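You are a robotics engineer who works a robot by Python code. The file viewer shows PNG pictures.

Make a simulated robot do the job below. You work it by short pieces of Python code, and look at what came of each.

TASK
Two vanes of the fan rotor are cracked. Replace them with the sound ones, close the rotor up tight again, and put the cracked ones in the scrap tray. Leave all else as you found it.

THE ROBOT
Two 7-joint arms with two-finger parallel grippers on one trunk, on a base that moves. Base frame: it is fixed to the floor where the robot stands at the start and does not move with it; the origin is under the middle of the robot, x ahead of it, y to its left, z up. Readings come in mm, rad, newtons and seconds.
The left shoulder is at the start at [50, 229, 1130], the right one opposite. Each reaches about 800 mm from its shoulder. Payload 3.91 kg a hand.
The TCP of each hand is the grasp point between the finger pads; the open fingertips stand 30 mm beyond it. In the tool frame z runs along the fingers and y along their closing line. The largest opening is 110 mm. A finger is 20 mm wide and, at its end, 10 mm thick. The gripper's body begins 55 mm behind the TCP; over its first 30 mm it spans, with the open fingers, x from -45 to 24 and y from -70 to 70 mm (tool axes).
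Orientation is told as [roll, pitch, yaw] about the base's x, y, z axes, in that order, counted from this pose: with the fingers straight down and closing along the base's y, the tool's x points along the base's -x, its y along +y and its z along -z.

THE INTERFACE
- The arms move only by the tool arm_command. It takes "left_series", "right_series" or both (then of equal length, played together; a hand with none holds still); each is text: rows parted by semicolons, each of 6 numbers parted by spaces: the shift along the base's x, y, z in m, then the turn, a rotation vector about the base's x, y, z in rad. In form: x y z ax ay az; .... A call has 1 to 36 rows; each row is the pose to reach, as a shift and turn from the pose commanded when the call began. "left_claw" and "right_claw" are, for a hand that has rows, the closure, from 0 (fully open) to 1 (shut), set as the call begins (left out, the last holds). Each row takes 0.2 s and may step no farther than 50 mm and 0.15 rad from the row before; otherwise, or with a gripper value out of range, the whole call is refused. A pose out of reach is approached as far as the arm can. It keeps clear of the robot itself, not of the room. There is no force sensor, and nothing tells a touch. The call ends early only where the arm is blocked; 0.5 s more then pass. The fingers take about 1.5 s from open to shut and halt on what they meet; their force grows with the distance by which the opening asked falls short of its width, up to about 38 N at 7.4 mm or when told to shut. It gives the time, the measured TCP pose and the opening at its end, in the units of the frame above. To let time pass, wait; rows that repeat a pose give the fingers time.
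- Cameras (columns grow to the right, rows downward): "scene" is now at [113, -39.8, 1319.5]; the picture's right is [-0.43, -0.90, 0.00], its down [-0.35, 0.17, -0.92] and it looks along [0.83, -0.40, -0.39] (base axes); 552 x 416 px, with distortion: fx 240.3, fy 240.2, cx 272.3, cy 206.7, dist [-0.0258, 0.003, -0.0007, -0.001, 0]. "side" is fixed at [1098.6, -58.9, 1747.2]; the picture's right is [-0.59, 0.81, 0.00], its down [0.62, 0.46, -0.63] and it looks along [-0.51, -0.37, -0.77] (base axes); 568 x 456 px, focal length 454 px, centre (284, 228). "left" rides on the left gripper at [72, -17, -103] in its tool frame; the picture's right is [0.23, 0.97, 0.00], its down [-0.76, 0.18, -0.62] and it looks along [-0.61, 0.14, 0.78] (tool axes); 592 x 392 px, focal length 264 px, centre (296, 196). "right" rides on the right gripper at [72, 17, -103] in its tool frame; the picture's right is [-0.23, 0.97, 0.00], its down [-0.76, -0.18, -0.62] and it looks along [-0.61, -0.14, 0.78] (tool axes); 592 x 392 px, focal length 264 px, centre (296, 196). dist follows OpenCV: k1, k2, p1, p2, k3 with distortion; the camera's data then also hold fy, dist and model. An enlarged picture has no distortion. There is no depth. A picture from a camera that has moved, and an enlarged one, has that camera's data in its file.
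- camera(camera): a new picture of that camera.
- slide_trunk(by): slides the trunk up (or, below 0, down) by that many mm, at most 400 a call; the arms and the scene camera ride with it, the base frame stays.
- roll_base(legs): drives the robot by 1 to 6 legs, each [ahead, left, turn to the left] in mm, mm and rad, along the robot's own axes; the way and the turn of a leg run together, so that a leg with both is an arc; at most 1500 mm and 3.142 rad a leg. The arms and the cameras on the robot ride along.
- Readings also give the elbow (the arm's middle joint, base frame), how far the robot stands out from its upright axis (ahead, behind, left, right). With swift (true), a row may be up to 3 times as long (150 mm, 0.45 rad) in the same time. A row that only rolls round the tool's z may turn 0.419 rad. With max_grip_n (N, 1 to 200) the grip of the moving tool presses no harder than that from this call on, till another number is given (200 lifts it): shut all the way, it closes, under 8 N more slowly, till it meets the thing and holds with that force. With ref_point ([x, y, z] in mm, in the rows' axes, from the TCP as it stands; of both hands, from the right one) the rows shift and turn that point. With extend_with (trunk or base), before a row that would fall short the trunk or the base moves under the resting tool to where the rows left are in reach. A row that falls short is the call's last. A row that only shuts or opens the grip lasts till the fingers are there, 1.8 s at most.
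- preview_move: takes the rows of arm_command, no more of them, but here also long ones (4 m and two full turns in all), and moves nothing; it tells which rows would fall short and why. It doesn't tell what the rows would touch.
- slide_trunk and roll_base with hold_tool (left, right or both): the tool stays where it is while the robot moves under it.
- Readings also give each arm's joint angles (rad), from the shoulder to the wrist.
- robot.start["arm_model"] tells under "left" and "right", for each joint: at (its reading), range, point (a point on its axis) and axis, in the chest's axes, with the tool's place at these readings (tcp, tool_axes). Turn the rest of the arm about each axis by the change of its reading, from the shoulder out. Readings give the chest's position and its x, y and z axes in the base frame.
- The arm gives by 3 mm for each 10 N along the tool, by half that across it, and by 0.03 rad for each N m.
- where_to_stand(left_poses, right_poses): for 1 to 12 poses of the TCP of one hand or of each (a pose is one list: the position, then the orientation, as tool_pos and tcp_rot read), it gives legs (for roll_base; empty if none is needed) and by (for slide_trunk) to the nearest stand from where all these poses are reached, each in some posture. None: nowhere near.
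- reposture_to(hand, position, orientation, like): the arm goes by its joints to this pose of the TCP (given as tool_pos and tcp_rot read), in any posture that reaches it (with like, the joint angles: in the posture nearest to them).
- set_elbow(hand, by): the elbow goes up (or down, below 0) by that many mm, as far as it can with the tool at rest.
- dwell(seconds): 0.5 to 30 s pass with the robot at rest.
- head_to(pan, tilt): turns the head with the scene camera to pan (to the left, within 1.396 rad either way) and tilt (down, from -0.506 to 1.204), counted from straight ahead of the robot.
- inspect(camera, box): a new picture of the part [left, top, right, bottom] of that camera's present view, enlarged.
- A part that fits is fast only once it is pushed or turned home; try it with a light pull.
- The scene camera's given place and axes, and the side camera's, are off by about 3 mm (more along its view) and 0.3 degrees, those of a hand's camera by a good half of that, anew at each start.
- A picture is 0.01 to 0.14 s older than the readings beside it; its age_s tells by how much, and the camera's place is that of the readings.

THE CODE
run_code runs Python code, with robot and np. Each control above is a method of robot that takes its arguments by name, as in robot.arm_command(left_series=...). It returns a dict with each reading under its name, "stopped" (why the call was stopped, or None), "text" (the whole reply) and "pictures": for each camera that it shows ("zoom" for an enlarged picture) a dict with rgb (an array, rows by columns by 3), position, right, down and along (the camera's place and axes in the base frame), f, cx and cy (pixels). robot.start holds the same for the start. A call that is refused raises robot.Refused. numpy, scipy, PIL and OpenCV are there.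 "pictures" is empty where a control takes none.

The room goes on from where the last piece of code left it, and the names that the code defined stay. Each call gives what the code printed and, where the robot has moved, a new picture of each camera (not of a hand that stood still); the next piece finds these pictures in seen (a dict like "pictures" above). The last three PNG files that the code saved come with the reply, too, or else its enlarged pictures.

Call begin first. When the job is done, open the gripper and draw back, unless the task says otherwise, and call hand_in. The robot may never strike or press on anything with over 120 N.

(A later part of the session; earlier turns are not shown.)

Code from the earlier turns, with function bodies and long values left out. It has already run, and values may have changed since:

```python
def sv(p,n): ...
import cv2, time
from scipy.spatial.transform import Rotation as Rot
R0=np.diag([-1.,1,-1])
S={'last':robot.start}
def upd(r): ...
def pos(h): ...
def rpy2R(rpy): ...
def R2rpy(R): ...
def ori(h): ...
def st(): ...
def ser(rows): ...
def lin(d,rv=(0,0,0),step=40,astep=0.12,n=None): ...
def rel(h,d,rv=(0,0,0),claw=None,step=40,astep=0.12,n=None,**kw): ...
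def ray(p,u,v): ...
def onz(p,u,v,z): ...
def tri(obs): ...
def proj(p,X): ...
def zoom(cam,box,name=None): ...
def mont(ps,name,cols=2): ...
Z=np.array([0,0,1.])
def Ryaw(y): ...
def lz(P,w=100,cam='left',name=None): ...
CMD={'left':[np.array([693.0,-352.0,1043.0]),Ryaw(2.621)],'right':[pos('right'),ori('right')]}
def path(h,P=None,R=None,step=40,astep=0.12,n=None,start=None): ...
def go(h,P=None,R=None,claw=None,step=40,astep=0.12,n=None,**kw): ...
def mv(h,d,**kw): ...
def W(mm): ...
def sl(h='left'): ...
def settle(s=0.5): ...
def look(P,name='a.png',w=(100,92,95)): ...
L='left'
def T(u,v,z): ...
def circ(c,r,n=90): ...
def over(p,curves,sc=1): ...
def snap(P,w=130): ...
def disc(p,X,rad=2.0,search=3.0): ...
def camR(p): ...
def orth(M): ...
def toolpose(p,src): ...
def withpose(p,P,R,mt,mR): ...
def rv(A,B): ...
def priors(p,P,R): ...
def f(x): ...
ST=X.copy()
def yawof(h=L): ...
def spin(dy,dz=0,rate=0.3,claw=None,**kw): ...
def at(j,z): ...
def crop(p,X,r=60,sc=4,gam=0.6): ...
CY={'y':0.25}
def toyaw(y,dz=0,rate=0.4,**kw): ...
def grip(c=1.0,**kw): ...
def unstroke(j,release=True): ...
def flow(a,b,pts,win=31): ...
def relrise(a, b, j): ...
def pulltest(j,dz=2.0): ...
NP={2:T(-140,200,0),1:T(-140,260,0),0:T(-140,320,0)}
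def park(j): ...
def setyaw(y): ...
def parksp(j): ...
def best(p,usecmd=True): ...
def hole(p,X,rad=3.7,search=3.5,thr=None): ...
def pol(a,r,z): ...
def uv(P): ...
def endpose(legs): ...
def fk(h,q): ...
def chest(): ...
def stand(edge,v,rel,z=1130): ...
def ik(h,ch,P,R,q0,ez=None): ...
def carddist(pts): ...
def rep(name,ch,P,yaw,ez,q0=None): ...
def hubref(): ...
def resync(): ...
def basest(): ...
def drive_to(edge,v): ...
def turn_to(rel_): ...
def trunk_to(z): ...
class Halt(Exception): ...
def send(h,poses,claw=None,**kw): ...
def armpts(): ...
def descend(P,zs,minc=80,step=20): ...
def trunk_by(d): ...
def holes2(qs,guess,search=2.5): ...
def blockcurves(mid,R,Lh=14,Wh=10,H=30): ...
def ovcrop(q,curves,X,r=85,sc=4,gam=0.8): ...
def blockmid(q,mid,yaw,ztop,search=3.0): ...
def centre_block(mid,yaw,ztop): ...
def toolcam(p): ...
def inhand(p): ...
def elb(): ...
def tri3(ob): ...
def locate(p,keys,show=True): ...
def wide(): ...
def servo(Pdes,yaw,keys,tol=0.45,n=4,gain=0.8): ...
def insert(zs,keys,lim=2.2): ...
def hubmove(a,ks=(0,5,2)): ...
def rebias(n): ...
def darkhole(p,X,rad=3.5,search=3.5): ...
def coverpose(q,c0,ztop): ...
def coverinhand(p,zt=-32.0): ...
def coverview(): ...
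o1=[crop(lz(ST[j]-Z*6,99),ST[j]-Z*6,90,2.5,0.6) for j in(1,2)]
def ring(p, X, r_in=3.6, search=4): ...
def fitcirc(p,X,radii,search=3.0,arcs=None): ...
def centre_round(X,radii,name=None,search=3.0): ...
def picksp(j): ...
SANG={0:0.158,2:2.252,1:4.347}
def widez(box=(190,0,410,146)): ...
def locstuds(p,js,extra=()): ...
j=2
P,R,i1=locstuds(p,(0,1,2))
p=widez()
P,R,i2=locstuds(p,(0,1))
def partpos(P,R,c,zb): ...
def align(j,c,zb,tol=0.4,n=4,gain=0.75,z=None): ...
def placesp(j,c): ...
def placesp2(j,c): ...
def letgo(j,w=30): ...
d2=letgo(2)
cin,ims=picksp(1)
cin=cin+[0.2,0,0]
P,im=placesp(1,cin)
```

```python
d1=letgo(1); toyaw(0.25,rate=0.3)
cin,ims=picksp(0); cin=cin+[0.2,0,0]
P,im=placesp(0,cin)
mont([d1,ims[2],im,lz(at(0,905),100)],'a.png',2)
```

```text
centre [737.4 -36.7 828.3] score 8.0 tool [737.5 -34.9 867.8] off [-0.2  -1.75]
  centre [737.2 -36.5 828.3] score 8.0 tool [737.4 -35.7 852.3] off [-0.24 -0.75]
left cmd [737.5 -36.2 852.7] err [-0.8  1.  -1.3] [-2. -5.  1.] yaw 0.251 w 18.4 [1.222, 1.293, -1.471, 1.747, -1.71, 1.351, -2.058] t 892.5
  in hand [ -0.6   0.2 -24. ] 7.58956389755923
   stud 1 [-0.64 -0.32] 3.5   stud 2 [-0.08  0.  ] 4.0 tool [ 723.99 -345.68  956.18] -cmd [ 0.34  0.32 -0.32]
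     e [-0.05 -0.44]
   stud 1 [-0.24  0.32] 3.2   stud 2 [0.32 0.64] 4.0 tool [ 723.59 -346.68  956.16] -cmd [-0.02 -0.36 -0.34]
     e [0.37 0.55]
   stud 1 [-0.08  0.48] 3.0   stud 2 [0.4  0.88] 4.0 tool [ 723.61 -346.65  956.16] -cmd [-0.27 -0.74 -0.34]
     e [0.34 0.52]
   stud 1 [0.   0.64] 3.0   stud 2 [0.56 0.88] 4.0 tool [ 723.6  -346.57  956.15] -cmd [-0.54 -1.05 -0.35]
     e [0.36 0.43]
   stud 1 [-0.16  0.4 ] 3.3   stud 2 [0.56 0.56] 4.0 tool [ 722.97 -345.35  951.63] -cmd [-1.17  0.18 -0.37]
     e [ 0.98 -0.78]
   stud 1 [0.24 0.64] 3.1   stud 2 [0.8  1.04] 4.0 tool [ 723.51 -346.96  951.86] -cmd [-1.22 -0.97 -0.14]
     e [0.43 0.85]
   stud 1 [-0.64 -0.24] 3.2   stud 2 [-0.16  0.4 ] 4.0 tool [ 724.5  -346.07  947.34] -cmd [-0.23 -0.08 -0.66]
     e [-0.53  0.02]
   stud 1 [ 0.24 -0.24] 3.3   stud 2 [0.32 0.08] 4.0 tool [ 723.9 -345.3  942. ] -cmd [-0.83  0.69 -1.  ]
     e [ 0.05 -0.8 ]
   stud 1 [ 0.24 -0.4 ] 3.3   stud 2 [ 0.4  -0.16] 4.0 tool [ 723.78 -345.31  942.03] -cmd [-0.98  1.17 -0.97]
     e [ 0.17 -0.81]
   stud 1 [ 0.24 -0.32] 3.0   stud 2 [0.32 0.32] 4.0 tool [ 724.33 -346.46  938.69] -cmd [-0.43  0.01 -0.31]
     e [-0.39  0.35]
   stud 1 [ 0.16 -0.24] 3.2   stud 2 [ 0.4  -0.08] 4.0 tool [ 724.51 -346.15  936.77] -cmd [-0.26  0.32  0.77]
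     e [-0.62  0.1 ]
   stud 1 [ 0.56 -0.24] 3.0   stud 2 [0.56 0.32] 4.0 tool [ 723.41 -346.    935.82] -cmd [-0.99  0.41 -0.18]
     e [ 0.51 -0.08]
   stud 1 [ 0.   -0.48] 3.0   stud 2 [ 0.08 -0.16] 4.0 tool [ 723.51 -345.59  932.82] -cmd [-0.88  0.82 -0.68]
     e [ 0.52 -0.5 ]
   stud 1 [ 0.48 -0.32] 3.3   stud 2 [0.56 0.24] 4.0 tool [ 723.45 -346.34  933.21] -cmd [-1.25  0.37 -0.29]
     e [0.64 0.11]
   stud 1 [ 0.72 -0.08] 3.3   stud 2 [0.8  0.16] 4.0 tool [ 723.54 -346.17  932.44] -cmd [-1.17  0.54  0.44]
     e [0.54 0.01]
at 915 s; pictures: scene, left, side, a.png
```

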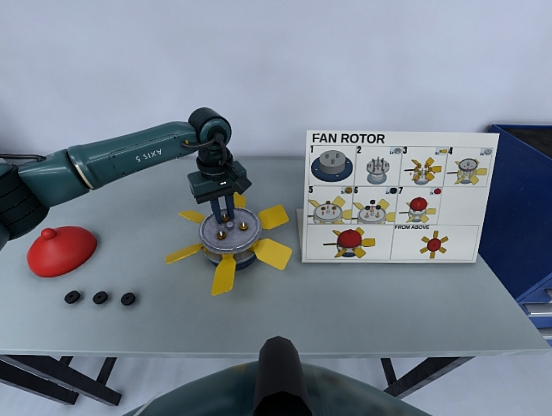

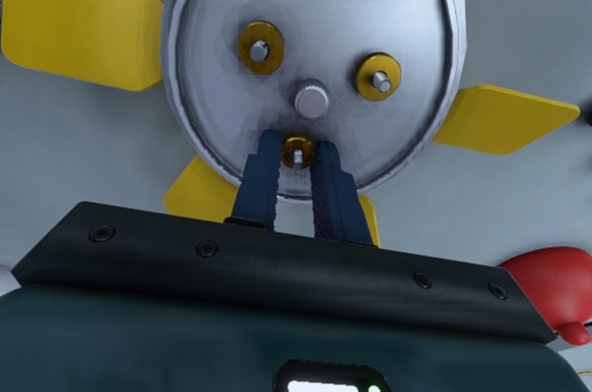

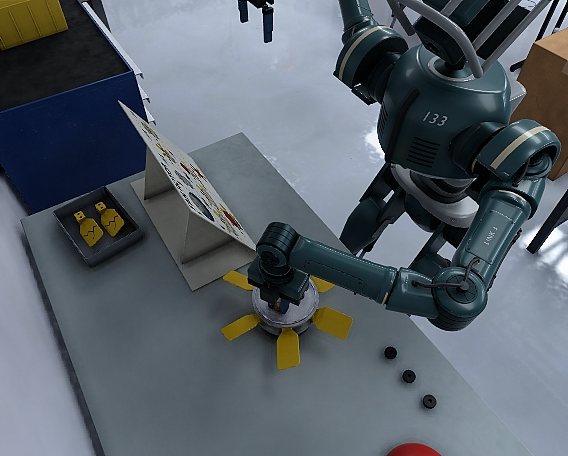

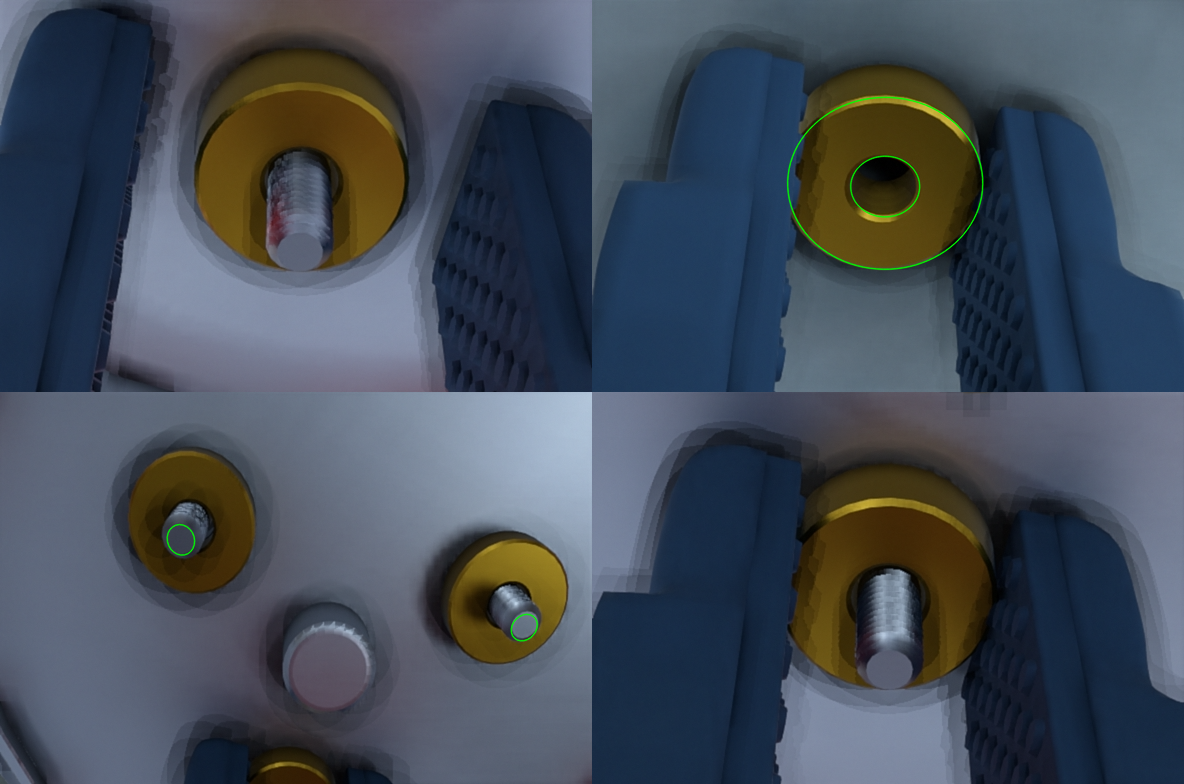

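```python
d0=letgo(0); toyaw(0.25)
NR=(3.7,12.6)
def picknut(j):
    go(L,NP[j]+Z*985,0.25,claw=W(38),max_grip_n=200); CY['y']=0.25; go(L,NP[j]+Z*872,step=25)
    off,P,i1=centre_round(NP[j]+Z*834.2,NR,search=3.6)
    go(L,CMD[L][0]+off*0.6+Z*(856.3-872),step=4); off,P,i2=centre_round(NP[j]+Z*834.2,NR)
    if np.linalg.norm(off)>0.9: mv(L,off*0.7)
    grip(1.0); settle(); p=snap(NP[j]+Z*834,110); zt=834.2-best(p)['tool'][0][2]; sl()
    mv(L,[0,0,15],step=5); p=snap(pos(L)-Z*22,110)
    q=toolcam(p); c,sc_=fitcirc(q,[0,0,zt],NR); print('  in hand',c.round(2),sc_)
    go(L,np.r_[CMD[L][0][:2],990],step=25)
    g=lambda im:(255*(im/255.)**0.6).astype(np.uint8)
    return c,[g(i2),g(over(q,[circ(c,r_) for r_ in NR]))]
cin,ims=picknut(1)
j=1; go(L,at(j,990),step=35); toyaw(4.4,rate=0.3); go(L,at(j,960),step=8)
P,im=align(j,cin,-36)
mont([d0]+ims+[im],'a.png',2)
```

```text
centre [659.98 -58.38 834.2 ] score 6.7 tool [658.6 -57.5 873.5] off [ 1.43 -0.85]
  centre [660.82 -57.86 834.2 ] score 6.9 tool [659.7 -58.2 856.6] off [1.18 0.33]
left cmd [660.5 -57.9 856.3] err [-0.6  0.4  0.1] [-1.  2. -1.] yaw 0.249 w 24.7 [1.147, 1.396, -1.44, 2.072, -1.777, 1.354, -1.829] t 927.5
  in hand [  1.96   0.04 -22.46] 6.6830341187526
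   stud 0 [0.56 0.72] 3.9   stud 2 [-1.28  0.8 ] 2.6 tool [ 682.88 -380.19  959.46] -cmd [ 1.05 -0.25 -0.54]
     e [-0.47  2.22]
   stud 0 [0.4  0.32] 3.8   stud 2 [0.08 0.48] 3.0 tool [ 681.46 -378.8   959.56] -cmd [-0.03 -0.52 -0.44]
     e [0.93 0.85]
   stud 0 [0.48 1.04] 4.0   stud 2 [-0.08  1.12] 3.5 tool [ 681.95 -378.01  959.31] -cmd [-0.23 -0.36 -0.69]
     e [0.48 0.04]
   stud 0 [0.24 0.88] 3.9   stud 2 [-0.08  0.64] 3.2 tool [ 682.95 -378.16  959.1 ] -cmd [ 0.41 -0.54 -0.9 ]
     e [-0.57  0.19]
at 941 s; pictures: scene, left, side, a.png
```

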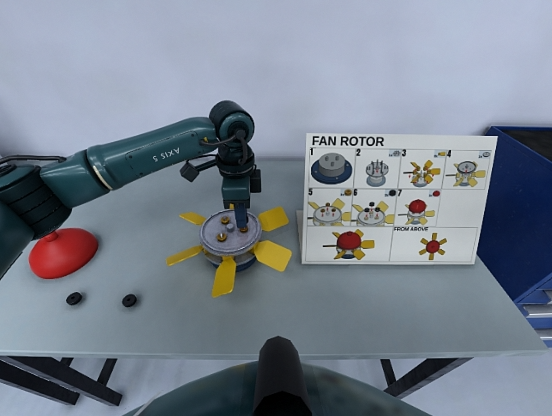

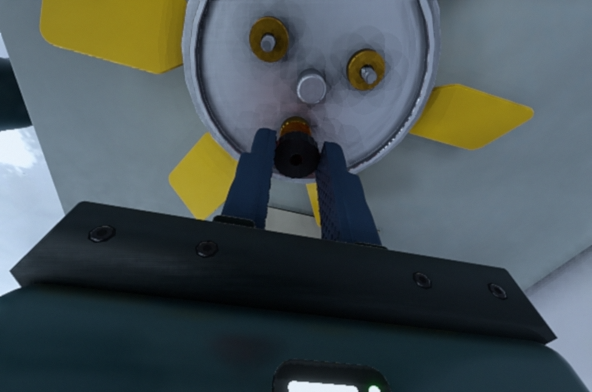

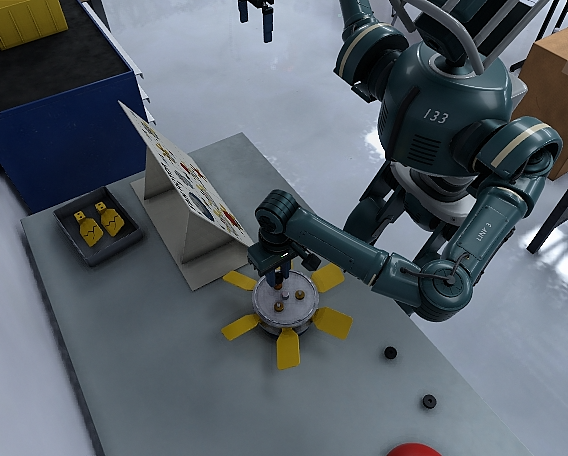

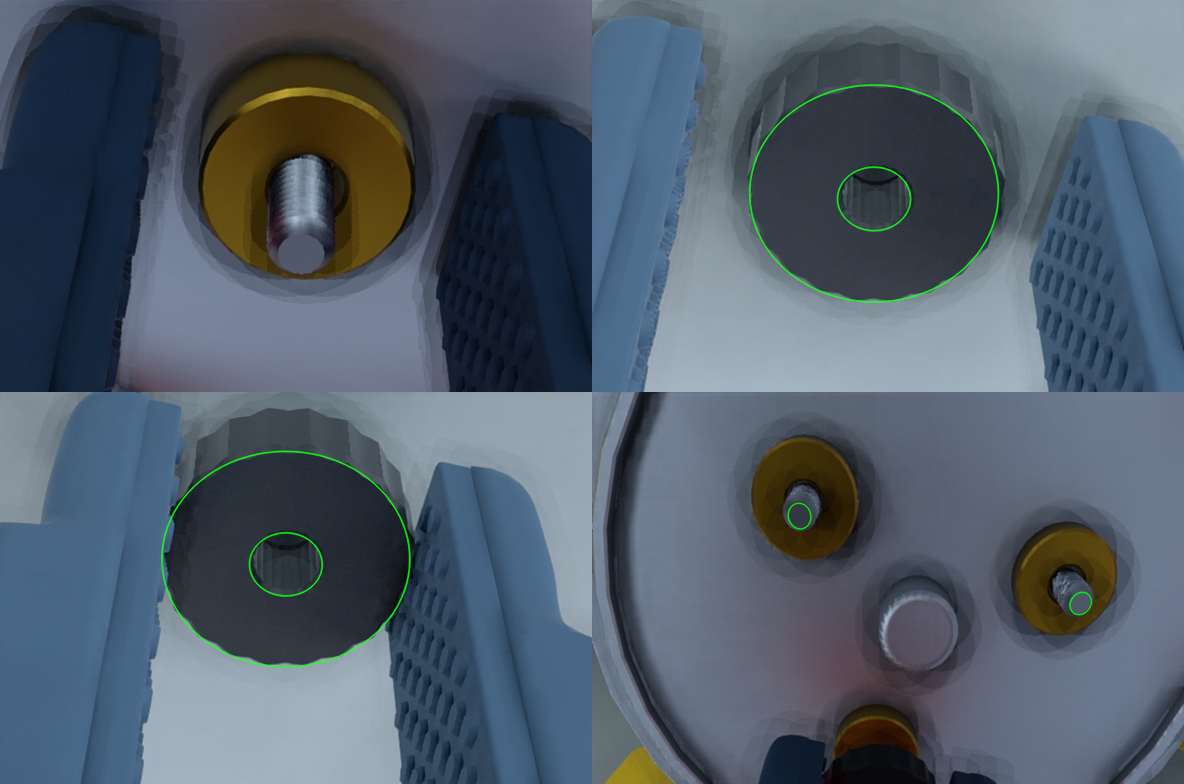

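```python
def seatnut(j,c):
    for z in (956,954,952,950,948.5,947):
        go(L,np.r_[CMD[L][0][:2],z],step=1.0); p=widez(); P,R,im=locstuds(p,[k for k in range(3) if k!=j]); zz=best(p,False)['tool'][0][2]
        e=(ST[j]-partpos(P,R,c,-36))*[1,1,0]; print(z,'z %.1f'%zz,'e',e[:2].round(2))
        if zz-z>2.0: print('contact'); break
    return zz
zz=seatnut(1,cin)
o=look(at(1,920),None); mont(o,'a.png',3)
```

```text
stud 0 [0.32 0.48] 3.9   stud 2 [-0.08  0.48] 3.2 tool [ 682.82 -378.42  955.75] -cmd [ 0.28 -0.8  -0.25]
956 z 955.6 e [-0.42  0.44]
   stud 0 [0.48 0.64] 3.9   stud 2 [-0.4   0.48] 2.8 tool [ 683.18 -378.25  953.4 ] -cmd [ 0.64 -0.64 -0.6 ]
954 z 953.0 e [-0.79  0.27]
   stud 0 [0.16 1.12] 4.0   stud 2 [-0.24  1.28] 3.1 tool [ 682.9  -378.55  952.1 ] -cmd [ 0.36 -0.93  0.1 ]
952 z 952.2 e [-0.5   0.58]
   stud 0 [0.48 0.72] 3.9   stud 2 [-0.56  0.56] 2.8 tool [ 682.96 -378.39  950.37] -cmd [ 0.42 -0.77  0.37]
950 z 950.6 e [-0.52  0.45]
   stud 0 [0.08 1.04] 4.0   stud 2 [-0.08  1.04] 3.3 tool [ 682.62 -378.5   948.19] -cmd [ 0.08 -0.89 -0.31]
948.5 z 948.0 e [-0.21  0.6 ]
   stud 0 [0.32 0.96] 4.0   stud 2 [0.4  0.88] 3.0 tool [ 682.06 -378.76  947.66] -cmd [-0.48 -1.15  0.66]
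947 z 948.1 e [0.15 0.89]
at 948 s; pictures: scene, left, side, a.png
```

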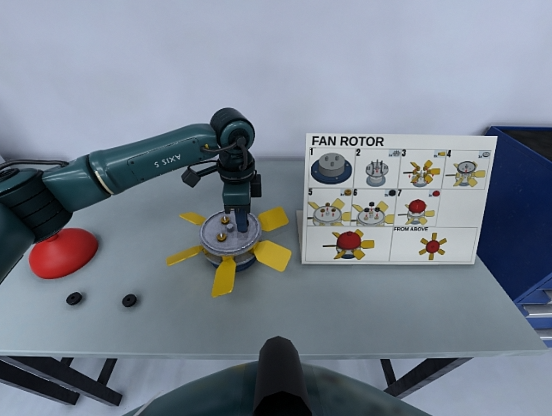

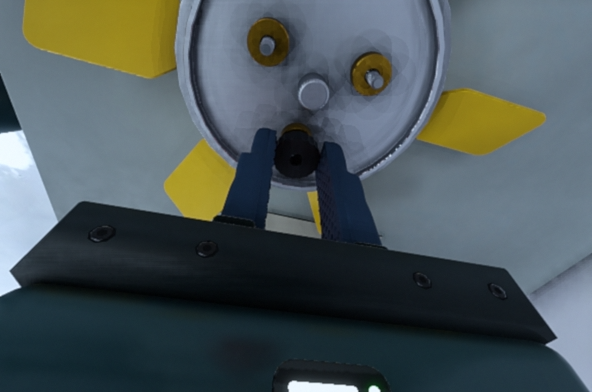

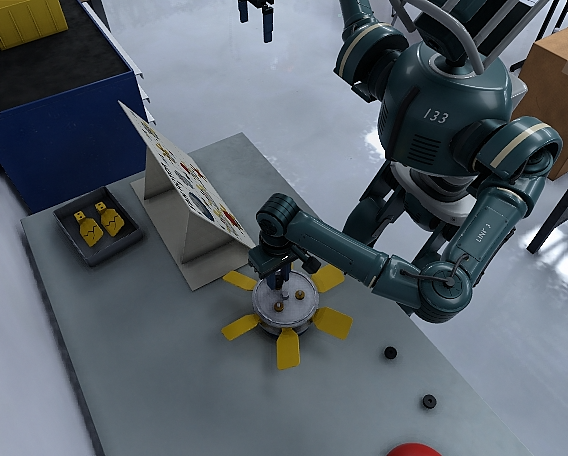

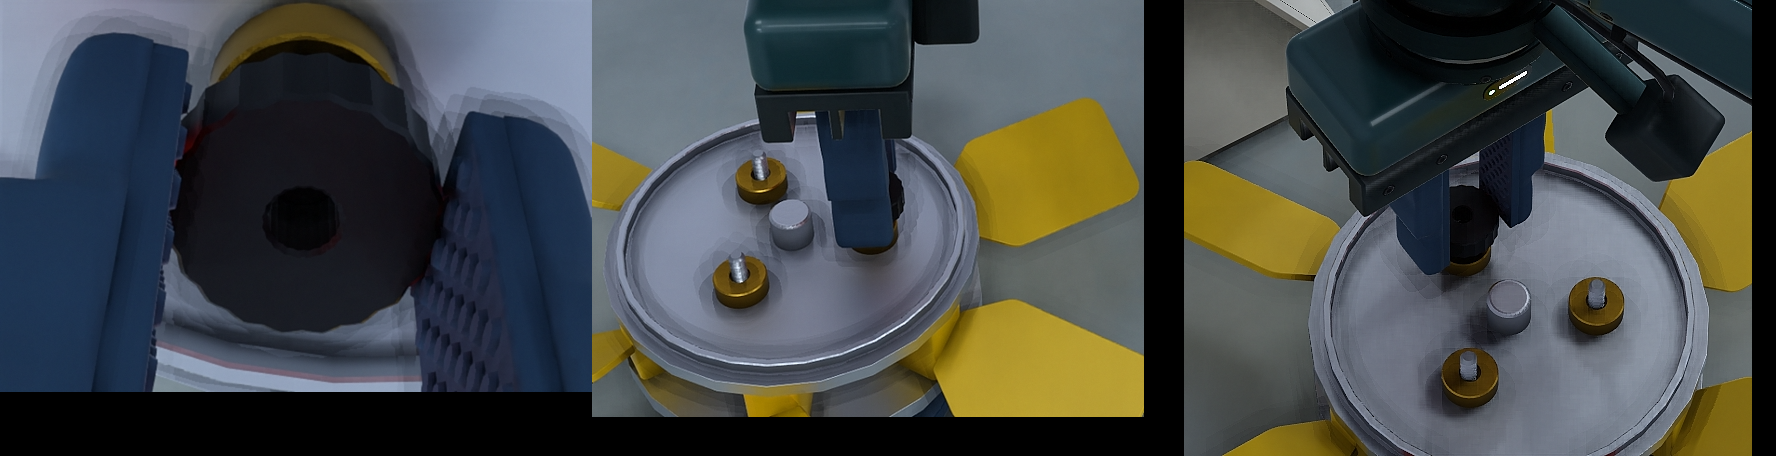

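```python
def spinabout(dy,c,dz=0,rate=0.25):
    P0,Rc=CMD[L]; o=(Rc@R0)@np.array([c[0],c[1],0]); n=int(np.ceil(abs(dy)/rate)); ps=[]
    for i in range(n):
        Rz=Rot.from_rotvec([0,0,dy*(i+1)/n]).as_matrix(); ps.append((P0+o-Rz@o+Z*dz*(i+1)/n,Rz@Rc))
    for i in range(0,n,36): send(L,ps[i:i+36])
    CY['y']+=dy
def zstate(tag=''):
    p=snap(at(j,920),100); P,R=best(p,False)['tool']; print(tag,'z %.1f cmd %.1f'%(P[2],CMD[L][0][2]),'yaw err %.3f'%(rv(R,CMD[L][1])[2]/1000),'w',p['w'],'xy err',(P-CMD[L][0])[:2].round(1)); return p
j=1
mv(L,[0,0.4,-1.5],step=1); a=zstate('push')
ims=[a]
for k in range(3):
    spinabout(-5.3/3,cin,-0.3,rate=0.15); ims.append(zstate('turn'))
g=lambda im:(255*(im/255.)**0.6).astype(np.uint8)
mont([g(p['rgb']) for p in ims],'a.png',2); sl()
```

```text
push z 948.1 cmd 945.5 yaw err -0.006 w 24.7 xy err [-0.2 -0.8]
turn z 948.0 cmd 945.2 yaw err 0.001 w 24.7 xy err [-0.8 -0.3]
turn z 947.2 cmd 944.9 yaw err 0.001 w 24.7 xy err [0.4 0.8]
turn z 947.5 cmd 944.6 yaw err -0.002 w 24.7 xy err [-0.1  0.2]
left cmd [ 680.7 -377.6  944.6] err [0.4 0.6 3.1] [-2. -2. -2.] yaw -0.902 w 24.7 [1.503, 0.398, -1.517, 1.518, -1.635, 1.595, -2.553] t 958.4
at 958 s; pictures: scene, left, side, a.png
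```

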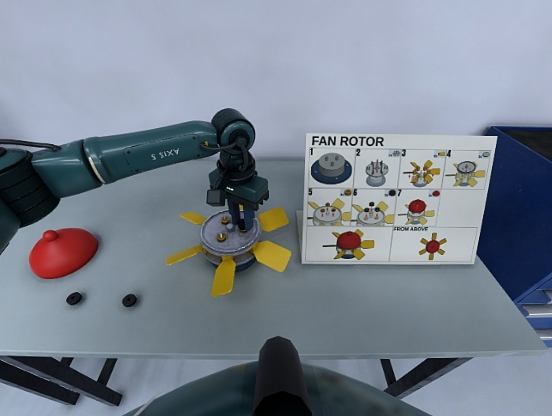

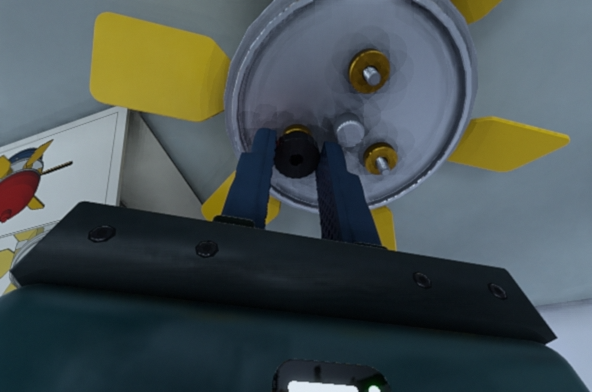

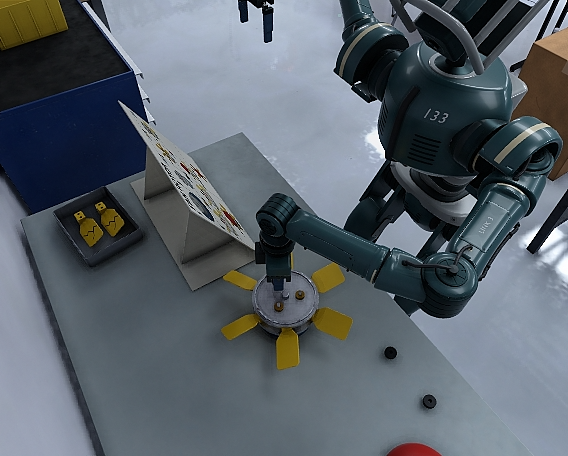

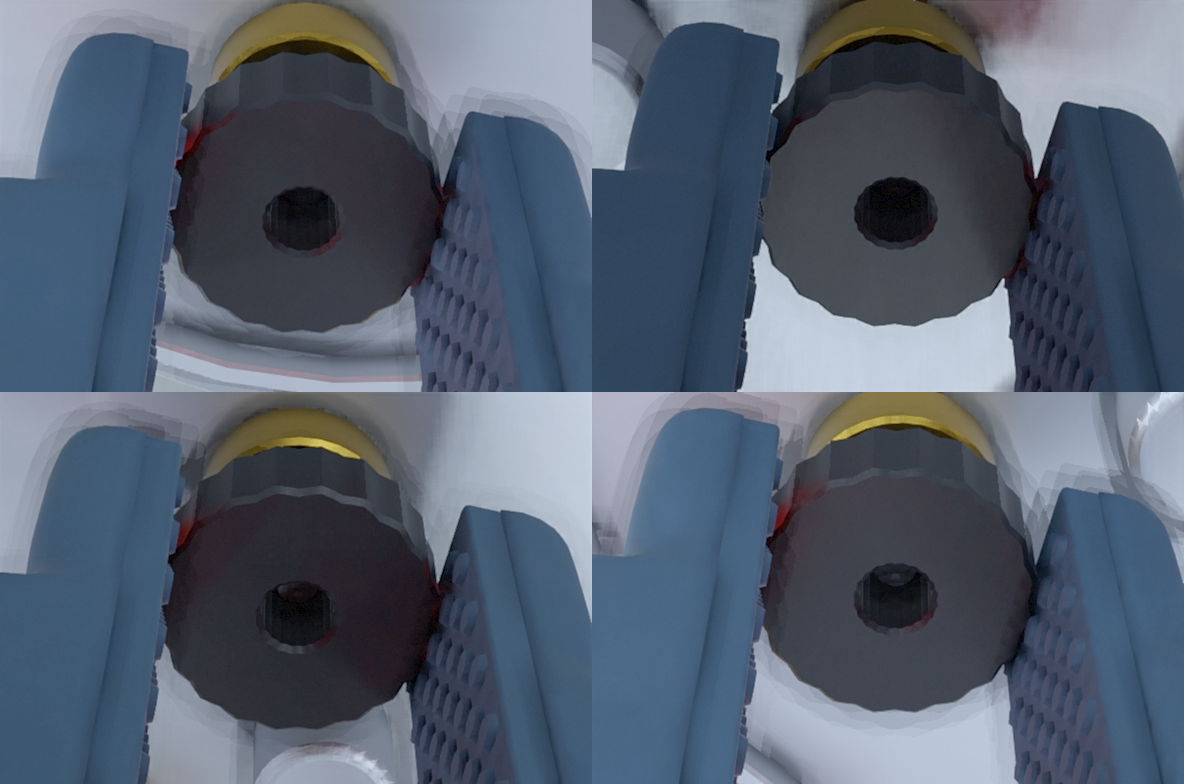

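```python
TIGHT={1:0.84}
def lagread():
    settle(); r=S['last']; return rv(ori(L),CMD[L][1])[2]/1000, r['left_grip_width'], pos(L)[2]
def regrip(j,z,y=4.4):
    grip(W(36)); go(L,at(j,z)+BIAS,step=3); toyaw(y,rate=0.4); grip(1.0)
BIAS=np.array([0.2,0.3,0])
def stroke(j,z,chunk=0.45,lim=0.014,total=5.3):
    regrip(j,z); out=[]; ims=[]; n=int(round(total/chunk))
    for k in range(n):
        spinabout(-total/n,(0,0),-total/n/6.283,rate=0.15); TIGHT[j]+=total/n/6.283; lag,w,zz=lagread(); out.append((round(lag*1000),w))
        if lag>lim: break
    print(j,'turns %.2f'%TIGHT[j],out,'z %.1f'%zz); return lag>lim
go(L,np.r_[CMD[L][0][:2],947]); 
t=stroke(1,946.6,chunk=0.9)
a=zstate()
if not t: t=stroke(1,945.8,chunk=0.45)
b=zstate()
mont([g(a['rgb']),g(b['rgb'])],'a.png')
```

```text
1 turns 1.68 [(-1, 23.9), (1, 23.8), (-1, 23.4), (-2, 23.4), (0, 23.5), (0, 23.6)] z 945.3
 z 945.6 cmd 945.8 yaw err 0.001 w 23.6 xy err [-0.2 -0.4]
1 turns 2.53 [(2, 24.2), (-5, 24.2), (-6, 24.2), (-5, 23.7), (-4, 23.7), (-6, 23.7), (-2, 23.7), (-4, 23.7), (-8, 23.6), (-4, 23.6), (-3, 23.6), (-6, 23.6)] z 946.1
 z 945.6 cmd 945.0 yaw err -0.006 w 23.6 xy err [-0.5 -0.3]
at 998 s; pictures: scene, side, a.png
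```

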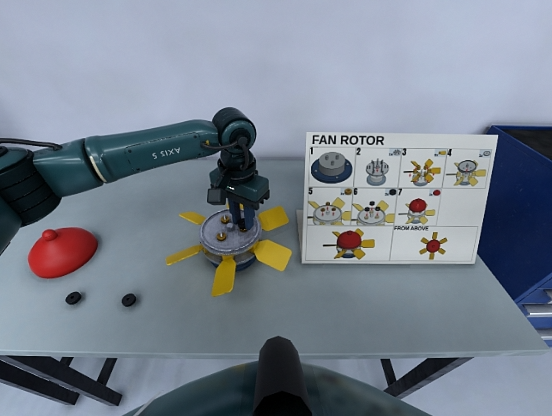

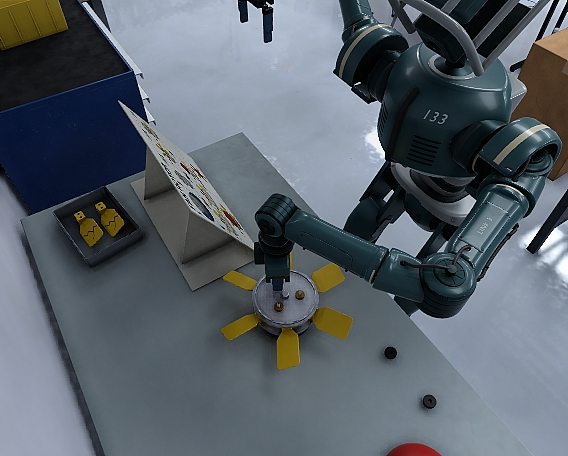

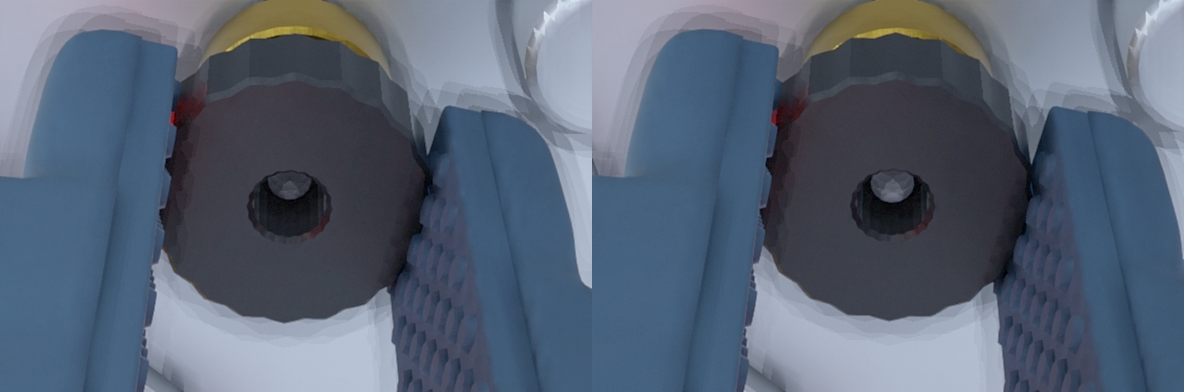

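```python
h0=hubref(); ims=[]
t=stroke(1,945.2,chunk=0.45); ims.append(zstate())
if not t: t=stroke(1,945.2,chunk=0.3); ims.append(zstate())
print(t); mont([g(p['rgb']) for p in ims],'a.png')
```

```text
1 turns 3.37 [(0, 24.7), (0, 24.7), (0, 24.7), (-3, 24.7), (-2, 24.7), (-1, 24.7), (-1, 24.7), (-7, 24.7), (-3, 24.7), (-4, 24.7), (-4, 24.6), (-5, 24.6)] z 944.8
 z 944.7 cmd 944.4 yaw err -0.005 w 24.6 xy err [-1.   1.3]
1 turns 4.21 [(-2, 24.8), (-2, 24.8), (-3, 24.8), (-4, 24.8), (1, 24.8), (-6, 24.8), (-3, 24.8), (1, 24.8), (-2, 24.8), (-4, 24.8), (2, 24.8), (-3, 24.8), (-1, 24.8), (0, 24.8), (0, 24.8), (0, 24.7), (-2, 23.1), (2, 23.1)] z 943.6
 z 943.2 cmd 944.4 yaw err -0.002 w 23.1 xy err [-0.4 -0.2]
False
at 1048 s; pictures: scene, side, a.png
```

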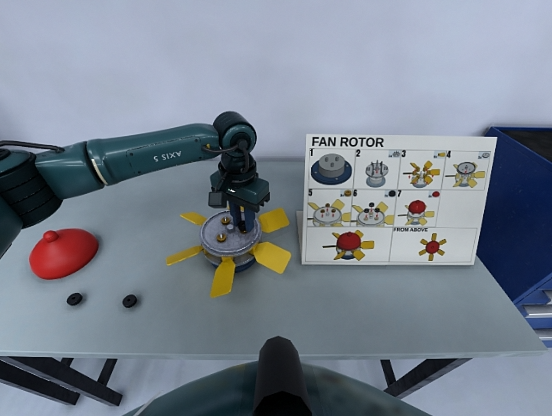

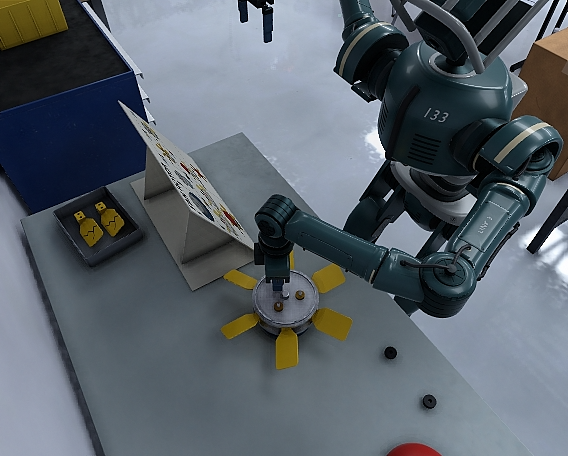

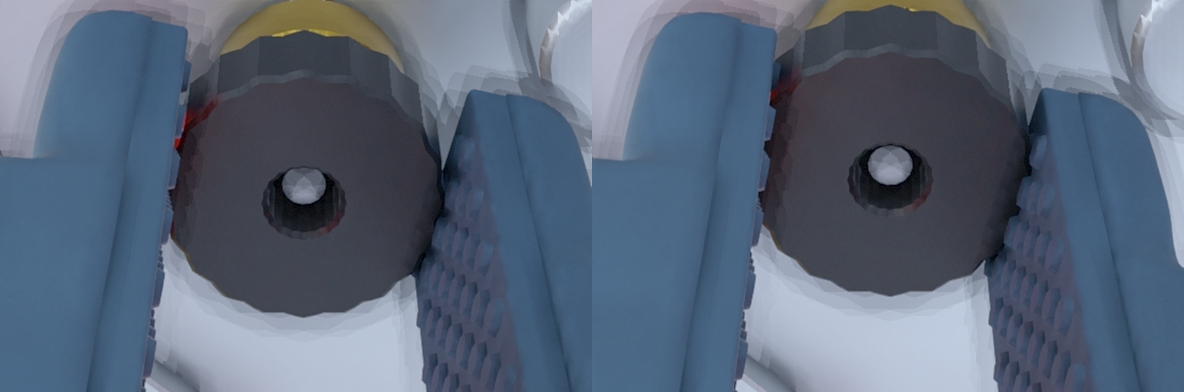

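```python
from scipy.ndimage import map_coordinates
def knurl(p,ztop=-21.8):
    q=toolcam(p); c,_=fitcirc(q,[0,0,ztop],NR,search=3.2)
    gimg=cv2.GaussianBlur(p['rgb'].astype(np.float32).mean(2),(0,0),0.8)
    th=np.linspace(-0.75,0.75,120); rr=np.linspace(11.2,14.2,61); rad=[]
    for t_ in th:
        P=c+np.outer(rr,[np.cos(t_),np.sin(t_),0]); uv_=proj(q,P); v=map_coordinates(gimg,[uv_[:,1]-.5,uv_[:,0]-.5],order=1)
        d=np.maximum(np.gradient(v),0)**3; rad.append((d*rr).sum()/(d.sum()+1e-9))
    rad=np.array(rad); rad-=np.polyval(np.polyfit(th,rad,2),th)
    amps={n:np.sum(rad*np.exp(-1j*n*th)) for n in(16,18,20,24)}
    return c,amps
def tighttest(j,steps=10,d=0.06,y=2.0,z=944.7,rg=True):
    if rg: regrip(j,z,y)
    prev=None;tot=0;ims=[]
    for k in range(steps+1):
        if k: spinabout(-d,(0,0),0)
        p=snap(at(j,922),100); c,A_=knurl(p); n=NK; ph=-np.angle(A_[n])/n
        if prev is not None: tot+=(ph-prev+np.pi/n)%(2*np.pi/n)-np.pi/n
        prev=ph; R=best(p,False)['tool'][1]
        print('cmd %.2f lag %.0f slip %.3f w %.1f c'%(-d*k,rv(R,CMD[L][1])[2],tot,p['w']),c[:2].round(1),'amp %.1f'%abs(A_[n])); ims.append(p)
    return ims
print({n:round(abs(v),1) for n,v in knurl(ims[0])[1].items()},{n:round(abs(v),1) for n,v in knurl(ims[1])[1].items()})
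A_=knurl(ims[0])[1]; NK=max(A_,key=lambda n:abs(A_[n])); print(NK)
ti=tighttest(1)
mont([g(p['rgb']) for p in ti[::2]],'a.png',3)
```

```text
{16: np.float64(2.4), 18: np.float64(9.3), 20: np.float64(10.9), 24: np.float64(1.3)} {16: np.float64(2.5), 18: np.float64(9.2), 20: np.float64(10.7), 24: np.float64(1.4)}
20
cmd -0.00 lag -2 slip 0.000 w 24.5 c [1.5 0.2] amp 10.3
cmd -0.06 lag -0 slip 0.000 w 24.5 c [1.5 0.2] amp 10.3
cmd -0.12 lag 5 slip 0.001 w 24.5 c [1.5 0.2] amp 10.2
cmd -0.18 lag 5 slip 0.002 w 24.5 c [1.5 0.2] amp 10.3
cmd -0.24 lag 5 slip 0.008 w 24.5 c [1.5 0.1] amp 10.4
cmd -0.30 lag -1 slip 0.003 w 24.5 c [1.5 0.2] amp 10.4
cmd -0.36 lag 0 slip 0.005 w 24.5 c [1.5 0.2] amp 10.3
cmd -0.42 lag 3 slip 0.001 w 24.7 c [1.5 0.2] amp 10.2
cmd -0.48 lag 3 slip 0.007 w 24.7 c [1.4 0.2] amp 10.3
cmd -0.54 lag 2 slip 0.008 w 24.7 c [1.5 0.2] amp 10.4
cmd -0.60 lag 4 slip 0.007 w 24.7 c [1.4 0.2] amp 10.5
at 1062 s; pictures: scene, left, side, a.png
```

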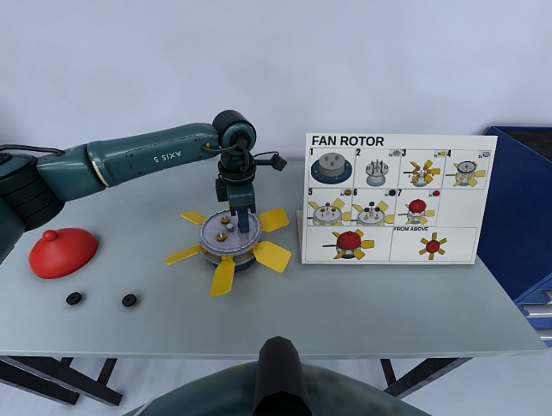

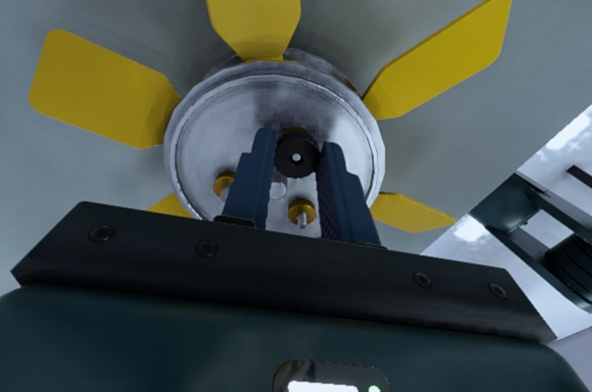

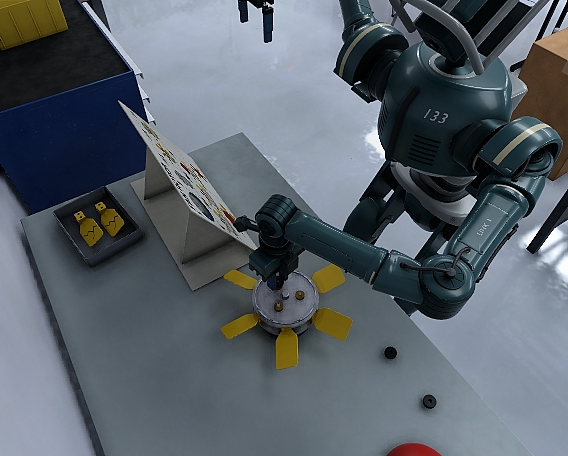

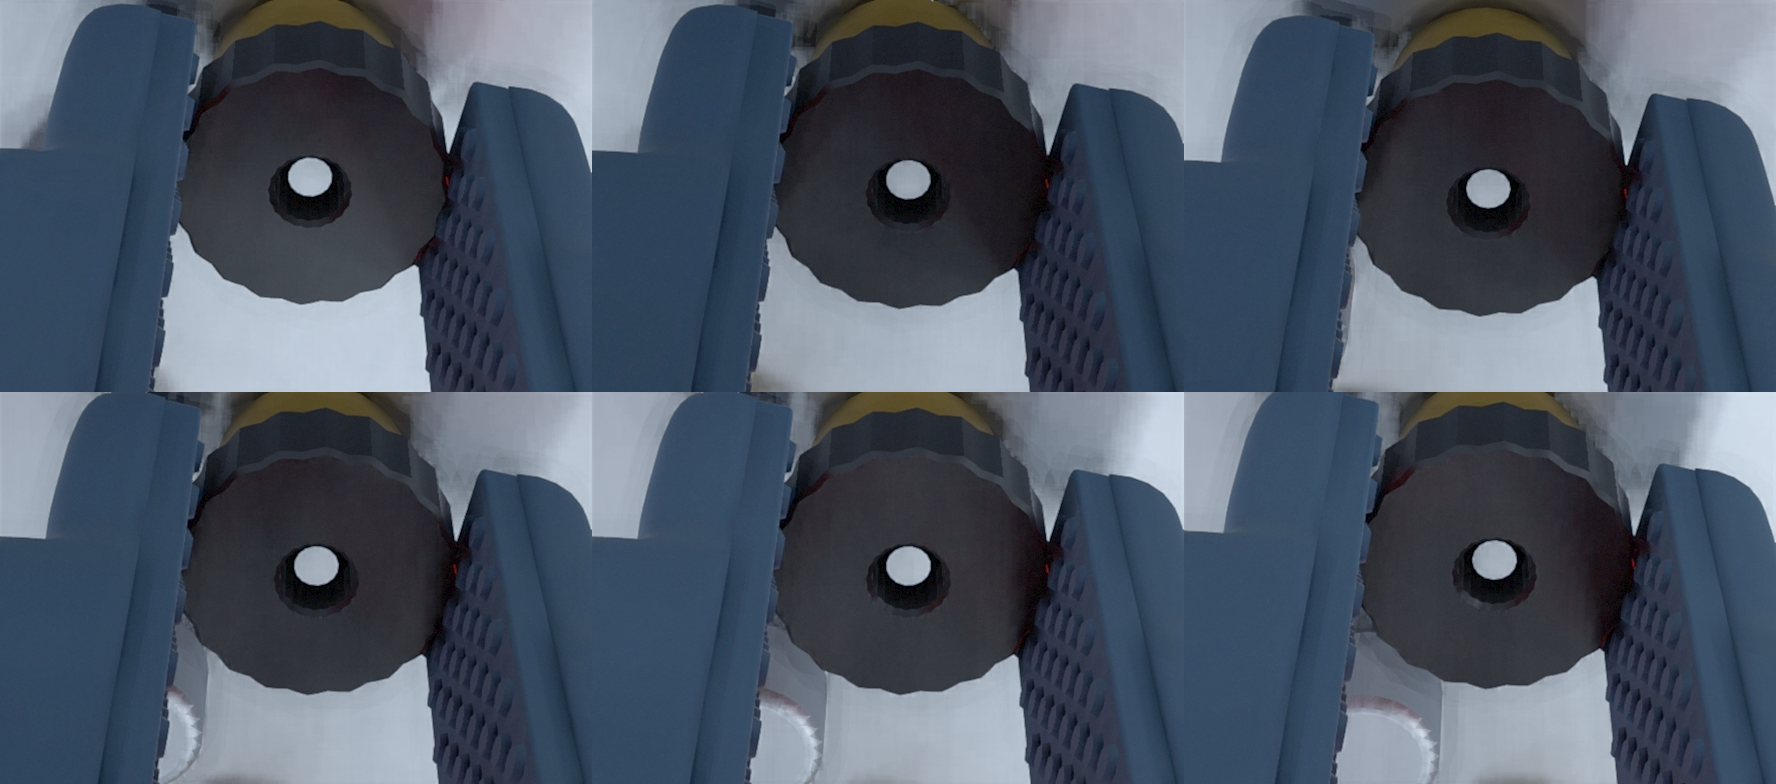

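```python
def gap(p):
    q=toolcam(p); c,_=fitcirc(q,[0,0,-21.8],NR,search=3.2); best_=None
    s_,sc_=fitcirc(q,c+[1.6,0,0]*np.array([-1,1,1]),(2.0,),search=1.2)
    return (c[0]-s_[0])
def tighten(j,steps,d=0.1,slim=0.05,llim=22):
    prev=None;tot=0;ims=[]
    for k in range(steps+1):
        if k: spinabout(-d,(0,0),0)
        p=snap(at(j,922),100); c,A_=knurl(p); n=NK; ph=-np.angle(A_[n])/n
        if prev is not None: tot+=(ph-prev+np.pi/n)%(2*np.pi/n)-np.pi/n
        prev=ph; P,R=best(p,False)['tool']; lag=rv(R,CMD[L][1])[2]
        print('yaw %.2f lag %.0f slip %.3f w %.1f c'%(CY['y'],lag,tot,p['w']),c[:2].round(1),'gap %.2f'%gap(p),'dP',(P-CMD[L][0]).round(1)); ims.append(p)
        if abs(tot)>slim or lag>llim: return True,ims
    return False,ims
print('orig gap',gap(o1[0]) if isinstance(o1[0],dict) else None)
t,ti=tighten(1,20)
mont([g(p['rgb']) for p in (ti[0],ti[len(ti)//2],ti[-1])],'a.png',3)
```

```text
orig gap None
yaw 1.40 lag 2 slip 0.000 w 24.7 c [1.4 0.2] gap 1.36 dP [-1.7 -0.5 -2.1]
yaw 1.30 lag -3 slip 0.001 w 24.7 c [1.5 0.2] gap 1.44 dP [-1.4 -0.2 -1.7]
yaw 1.20 lag -1 slip 0.003 w 24.7 c [1.5 0.2] gap 1.36 dP [-2.  -0.1 -1.1]
yaw 1.10 lag 3 slip -0.011 w 24.7 c [1.5 0.2] gap 1.36 dP [-1.5 -0.7 -1.3]
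yaw 1.00 lag 1 slip 0.007 w 24.7 c [1.5 0.2] gap 1.36 dP [-1.9 -0.4 -2.1]
yaw 0.90 lag 4 slip -0.006 w 24.7 c [1.5 0.2] gap 1.36 dP [-2.1 -1.  -1.4]
yaw 0.80 lag 3 slip 0.023 w 24.7 c [1.5 0.2] gap 1.36 dP [-1.5 -0.1 -0.9]
yaw 0.70 lag 1 slip 0.002 w 24.7 c [1.4 0.2] gap 1.36 dP [-1.5 -0.2 -0. ]
yaw 0.60 lag 8 slip 0.020 w 24.7 c [1.4 0.2] gap 1.36 dP [-1.8  0.  -0.5]
yaw 0.50 lag 3 slip 0.085 w 24.8 c [0.6 0.2] gap 1.36 dP [-1.  -0.4 -0.3]
at 1072 s; pictures: scene, left, side, a.png
```

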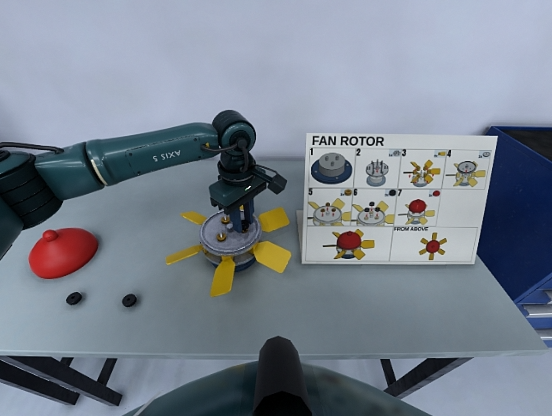

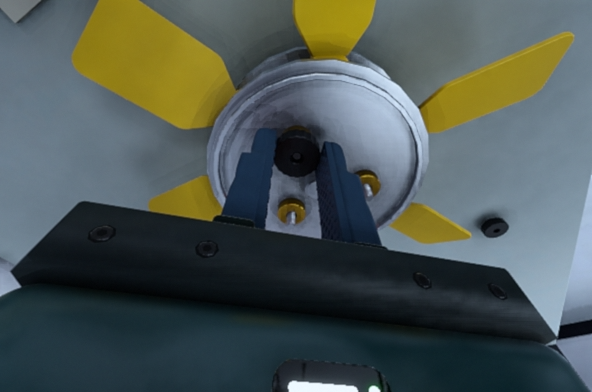

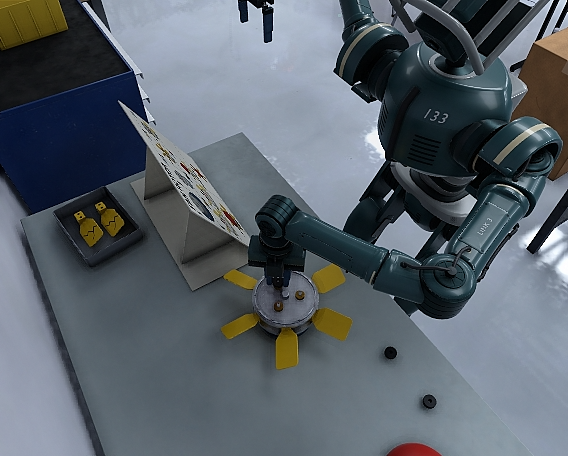

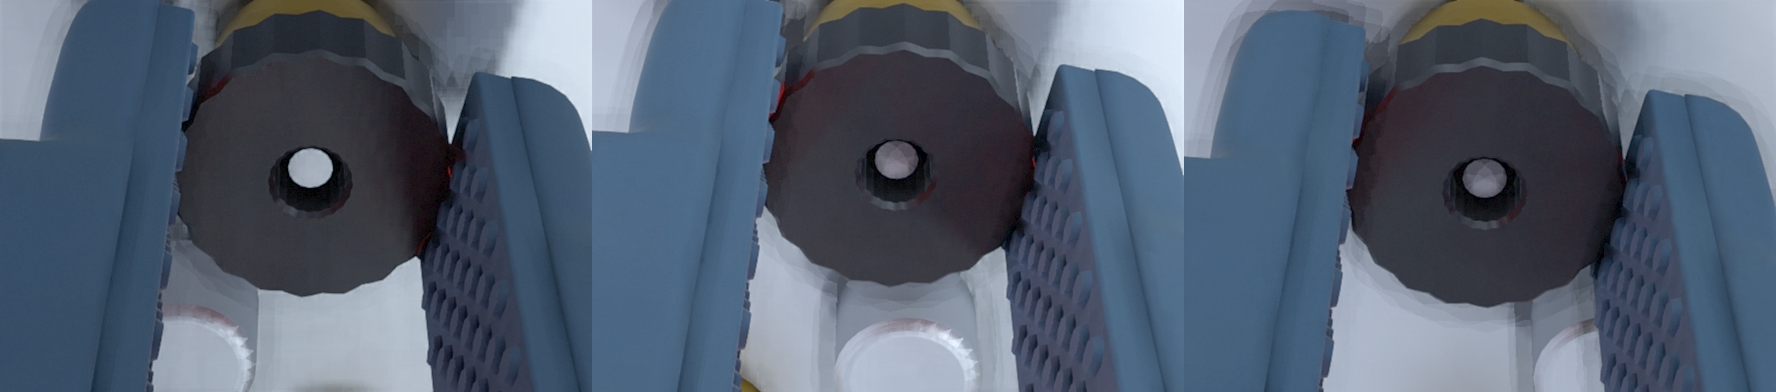

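```python
def nutaxis(j,z=944.7):
    p=snap(at(j,922),110); q=best(p); c,_=fitcirc(q,at(j,922.7),NR,search=3.6); P,R=q['tool']
    off=(c-(P+R[:,2]*22))*[1,1,0]; print('nut',c.round(2),'off',off[:2].round(2)); return off
def regrip2(j,y):
    grip(W(36)); mv(L,[0,0,944.8-CMD[L][0][2]]); o1_=nutaxis(j); toyaw(y,rate=0.4); o2_=nutaxis(j); mv(L,(o1_+o2_)/2); grip(1.0)
regrip2(1,3.6)
t,ti=tighten(1,14,slim=0.5)
mont([g(p['rgb']) for p in (ti[0],ti[len(ti)//2],ti[-1])],'a.png',3)
```

```text
nut [ 681.67 -378.9   922.7 ] off [-0.35  0.78]
nut [ 680.55 -379.7   922.7 ] off [-1.95 -0.31]
yaw 3.60 lag -6 slip 0.000 w 24.7 c [1.1 0.3] gap 1.36 dP [-0.7  0.2 -2.2]
yaw 3.50 lag 0 slip 0.077 w 24.7 c [1.8 0.3] gap 1.36 dP [ 0.6  0.7 -2.6]
yaw 3.40 lag 5 slip 0.154 w 24.9 c [1.8 0.4] gap 1.28 dP [ 0.2 -0.1 -2.9]
yaw 3.30 lag 2 slip 0.253 w 24.0 c [1.  0.4] gap 1.36 dP [-0.2  0.  -2.1]
yaw 3.20 lag 1 slip 0.360 w 23.5 c [1.2 0.3] gap 1.36 dP [ 0.2  0.5 -1.9]
yaw 3.10 lag 3 slip 0.407 w 23.2 c [1.1 0.4] gap 1.44 dP [-0.1 -0.2 -1.9]
yaw 3.00 lag 3 slip 0.415 w 23.2 c [1.1 0.4] gap 1.36 dP [-0.1  0.1 -2.7]
yaw 2.90 lag 15 slip 0.500 w 23.5 c [1.9 0.3] gap 1.28 dP [ 1.4  0.2 -1.9]
yaw 2.80 lag 12 slip 0.606 w 24.3 c [2.4 0.2] gap 1.36 dP [ 1.9 -0.4 -2.8]
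at 1086 s; pictures: scene, left, side, a.png
```

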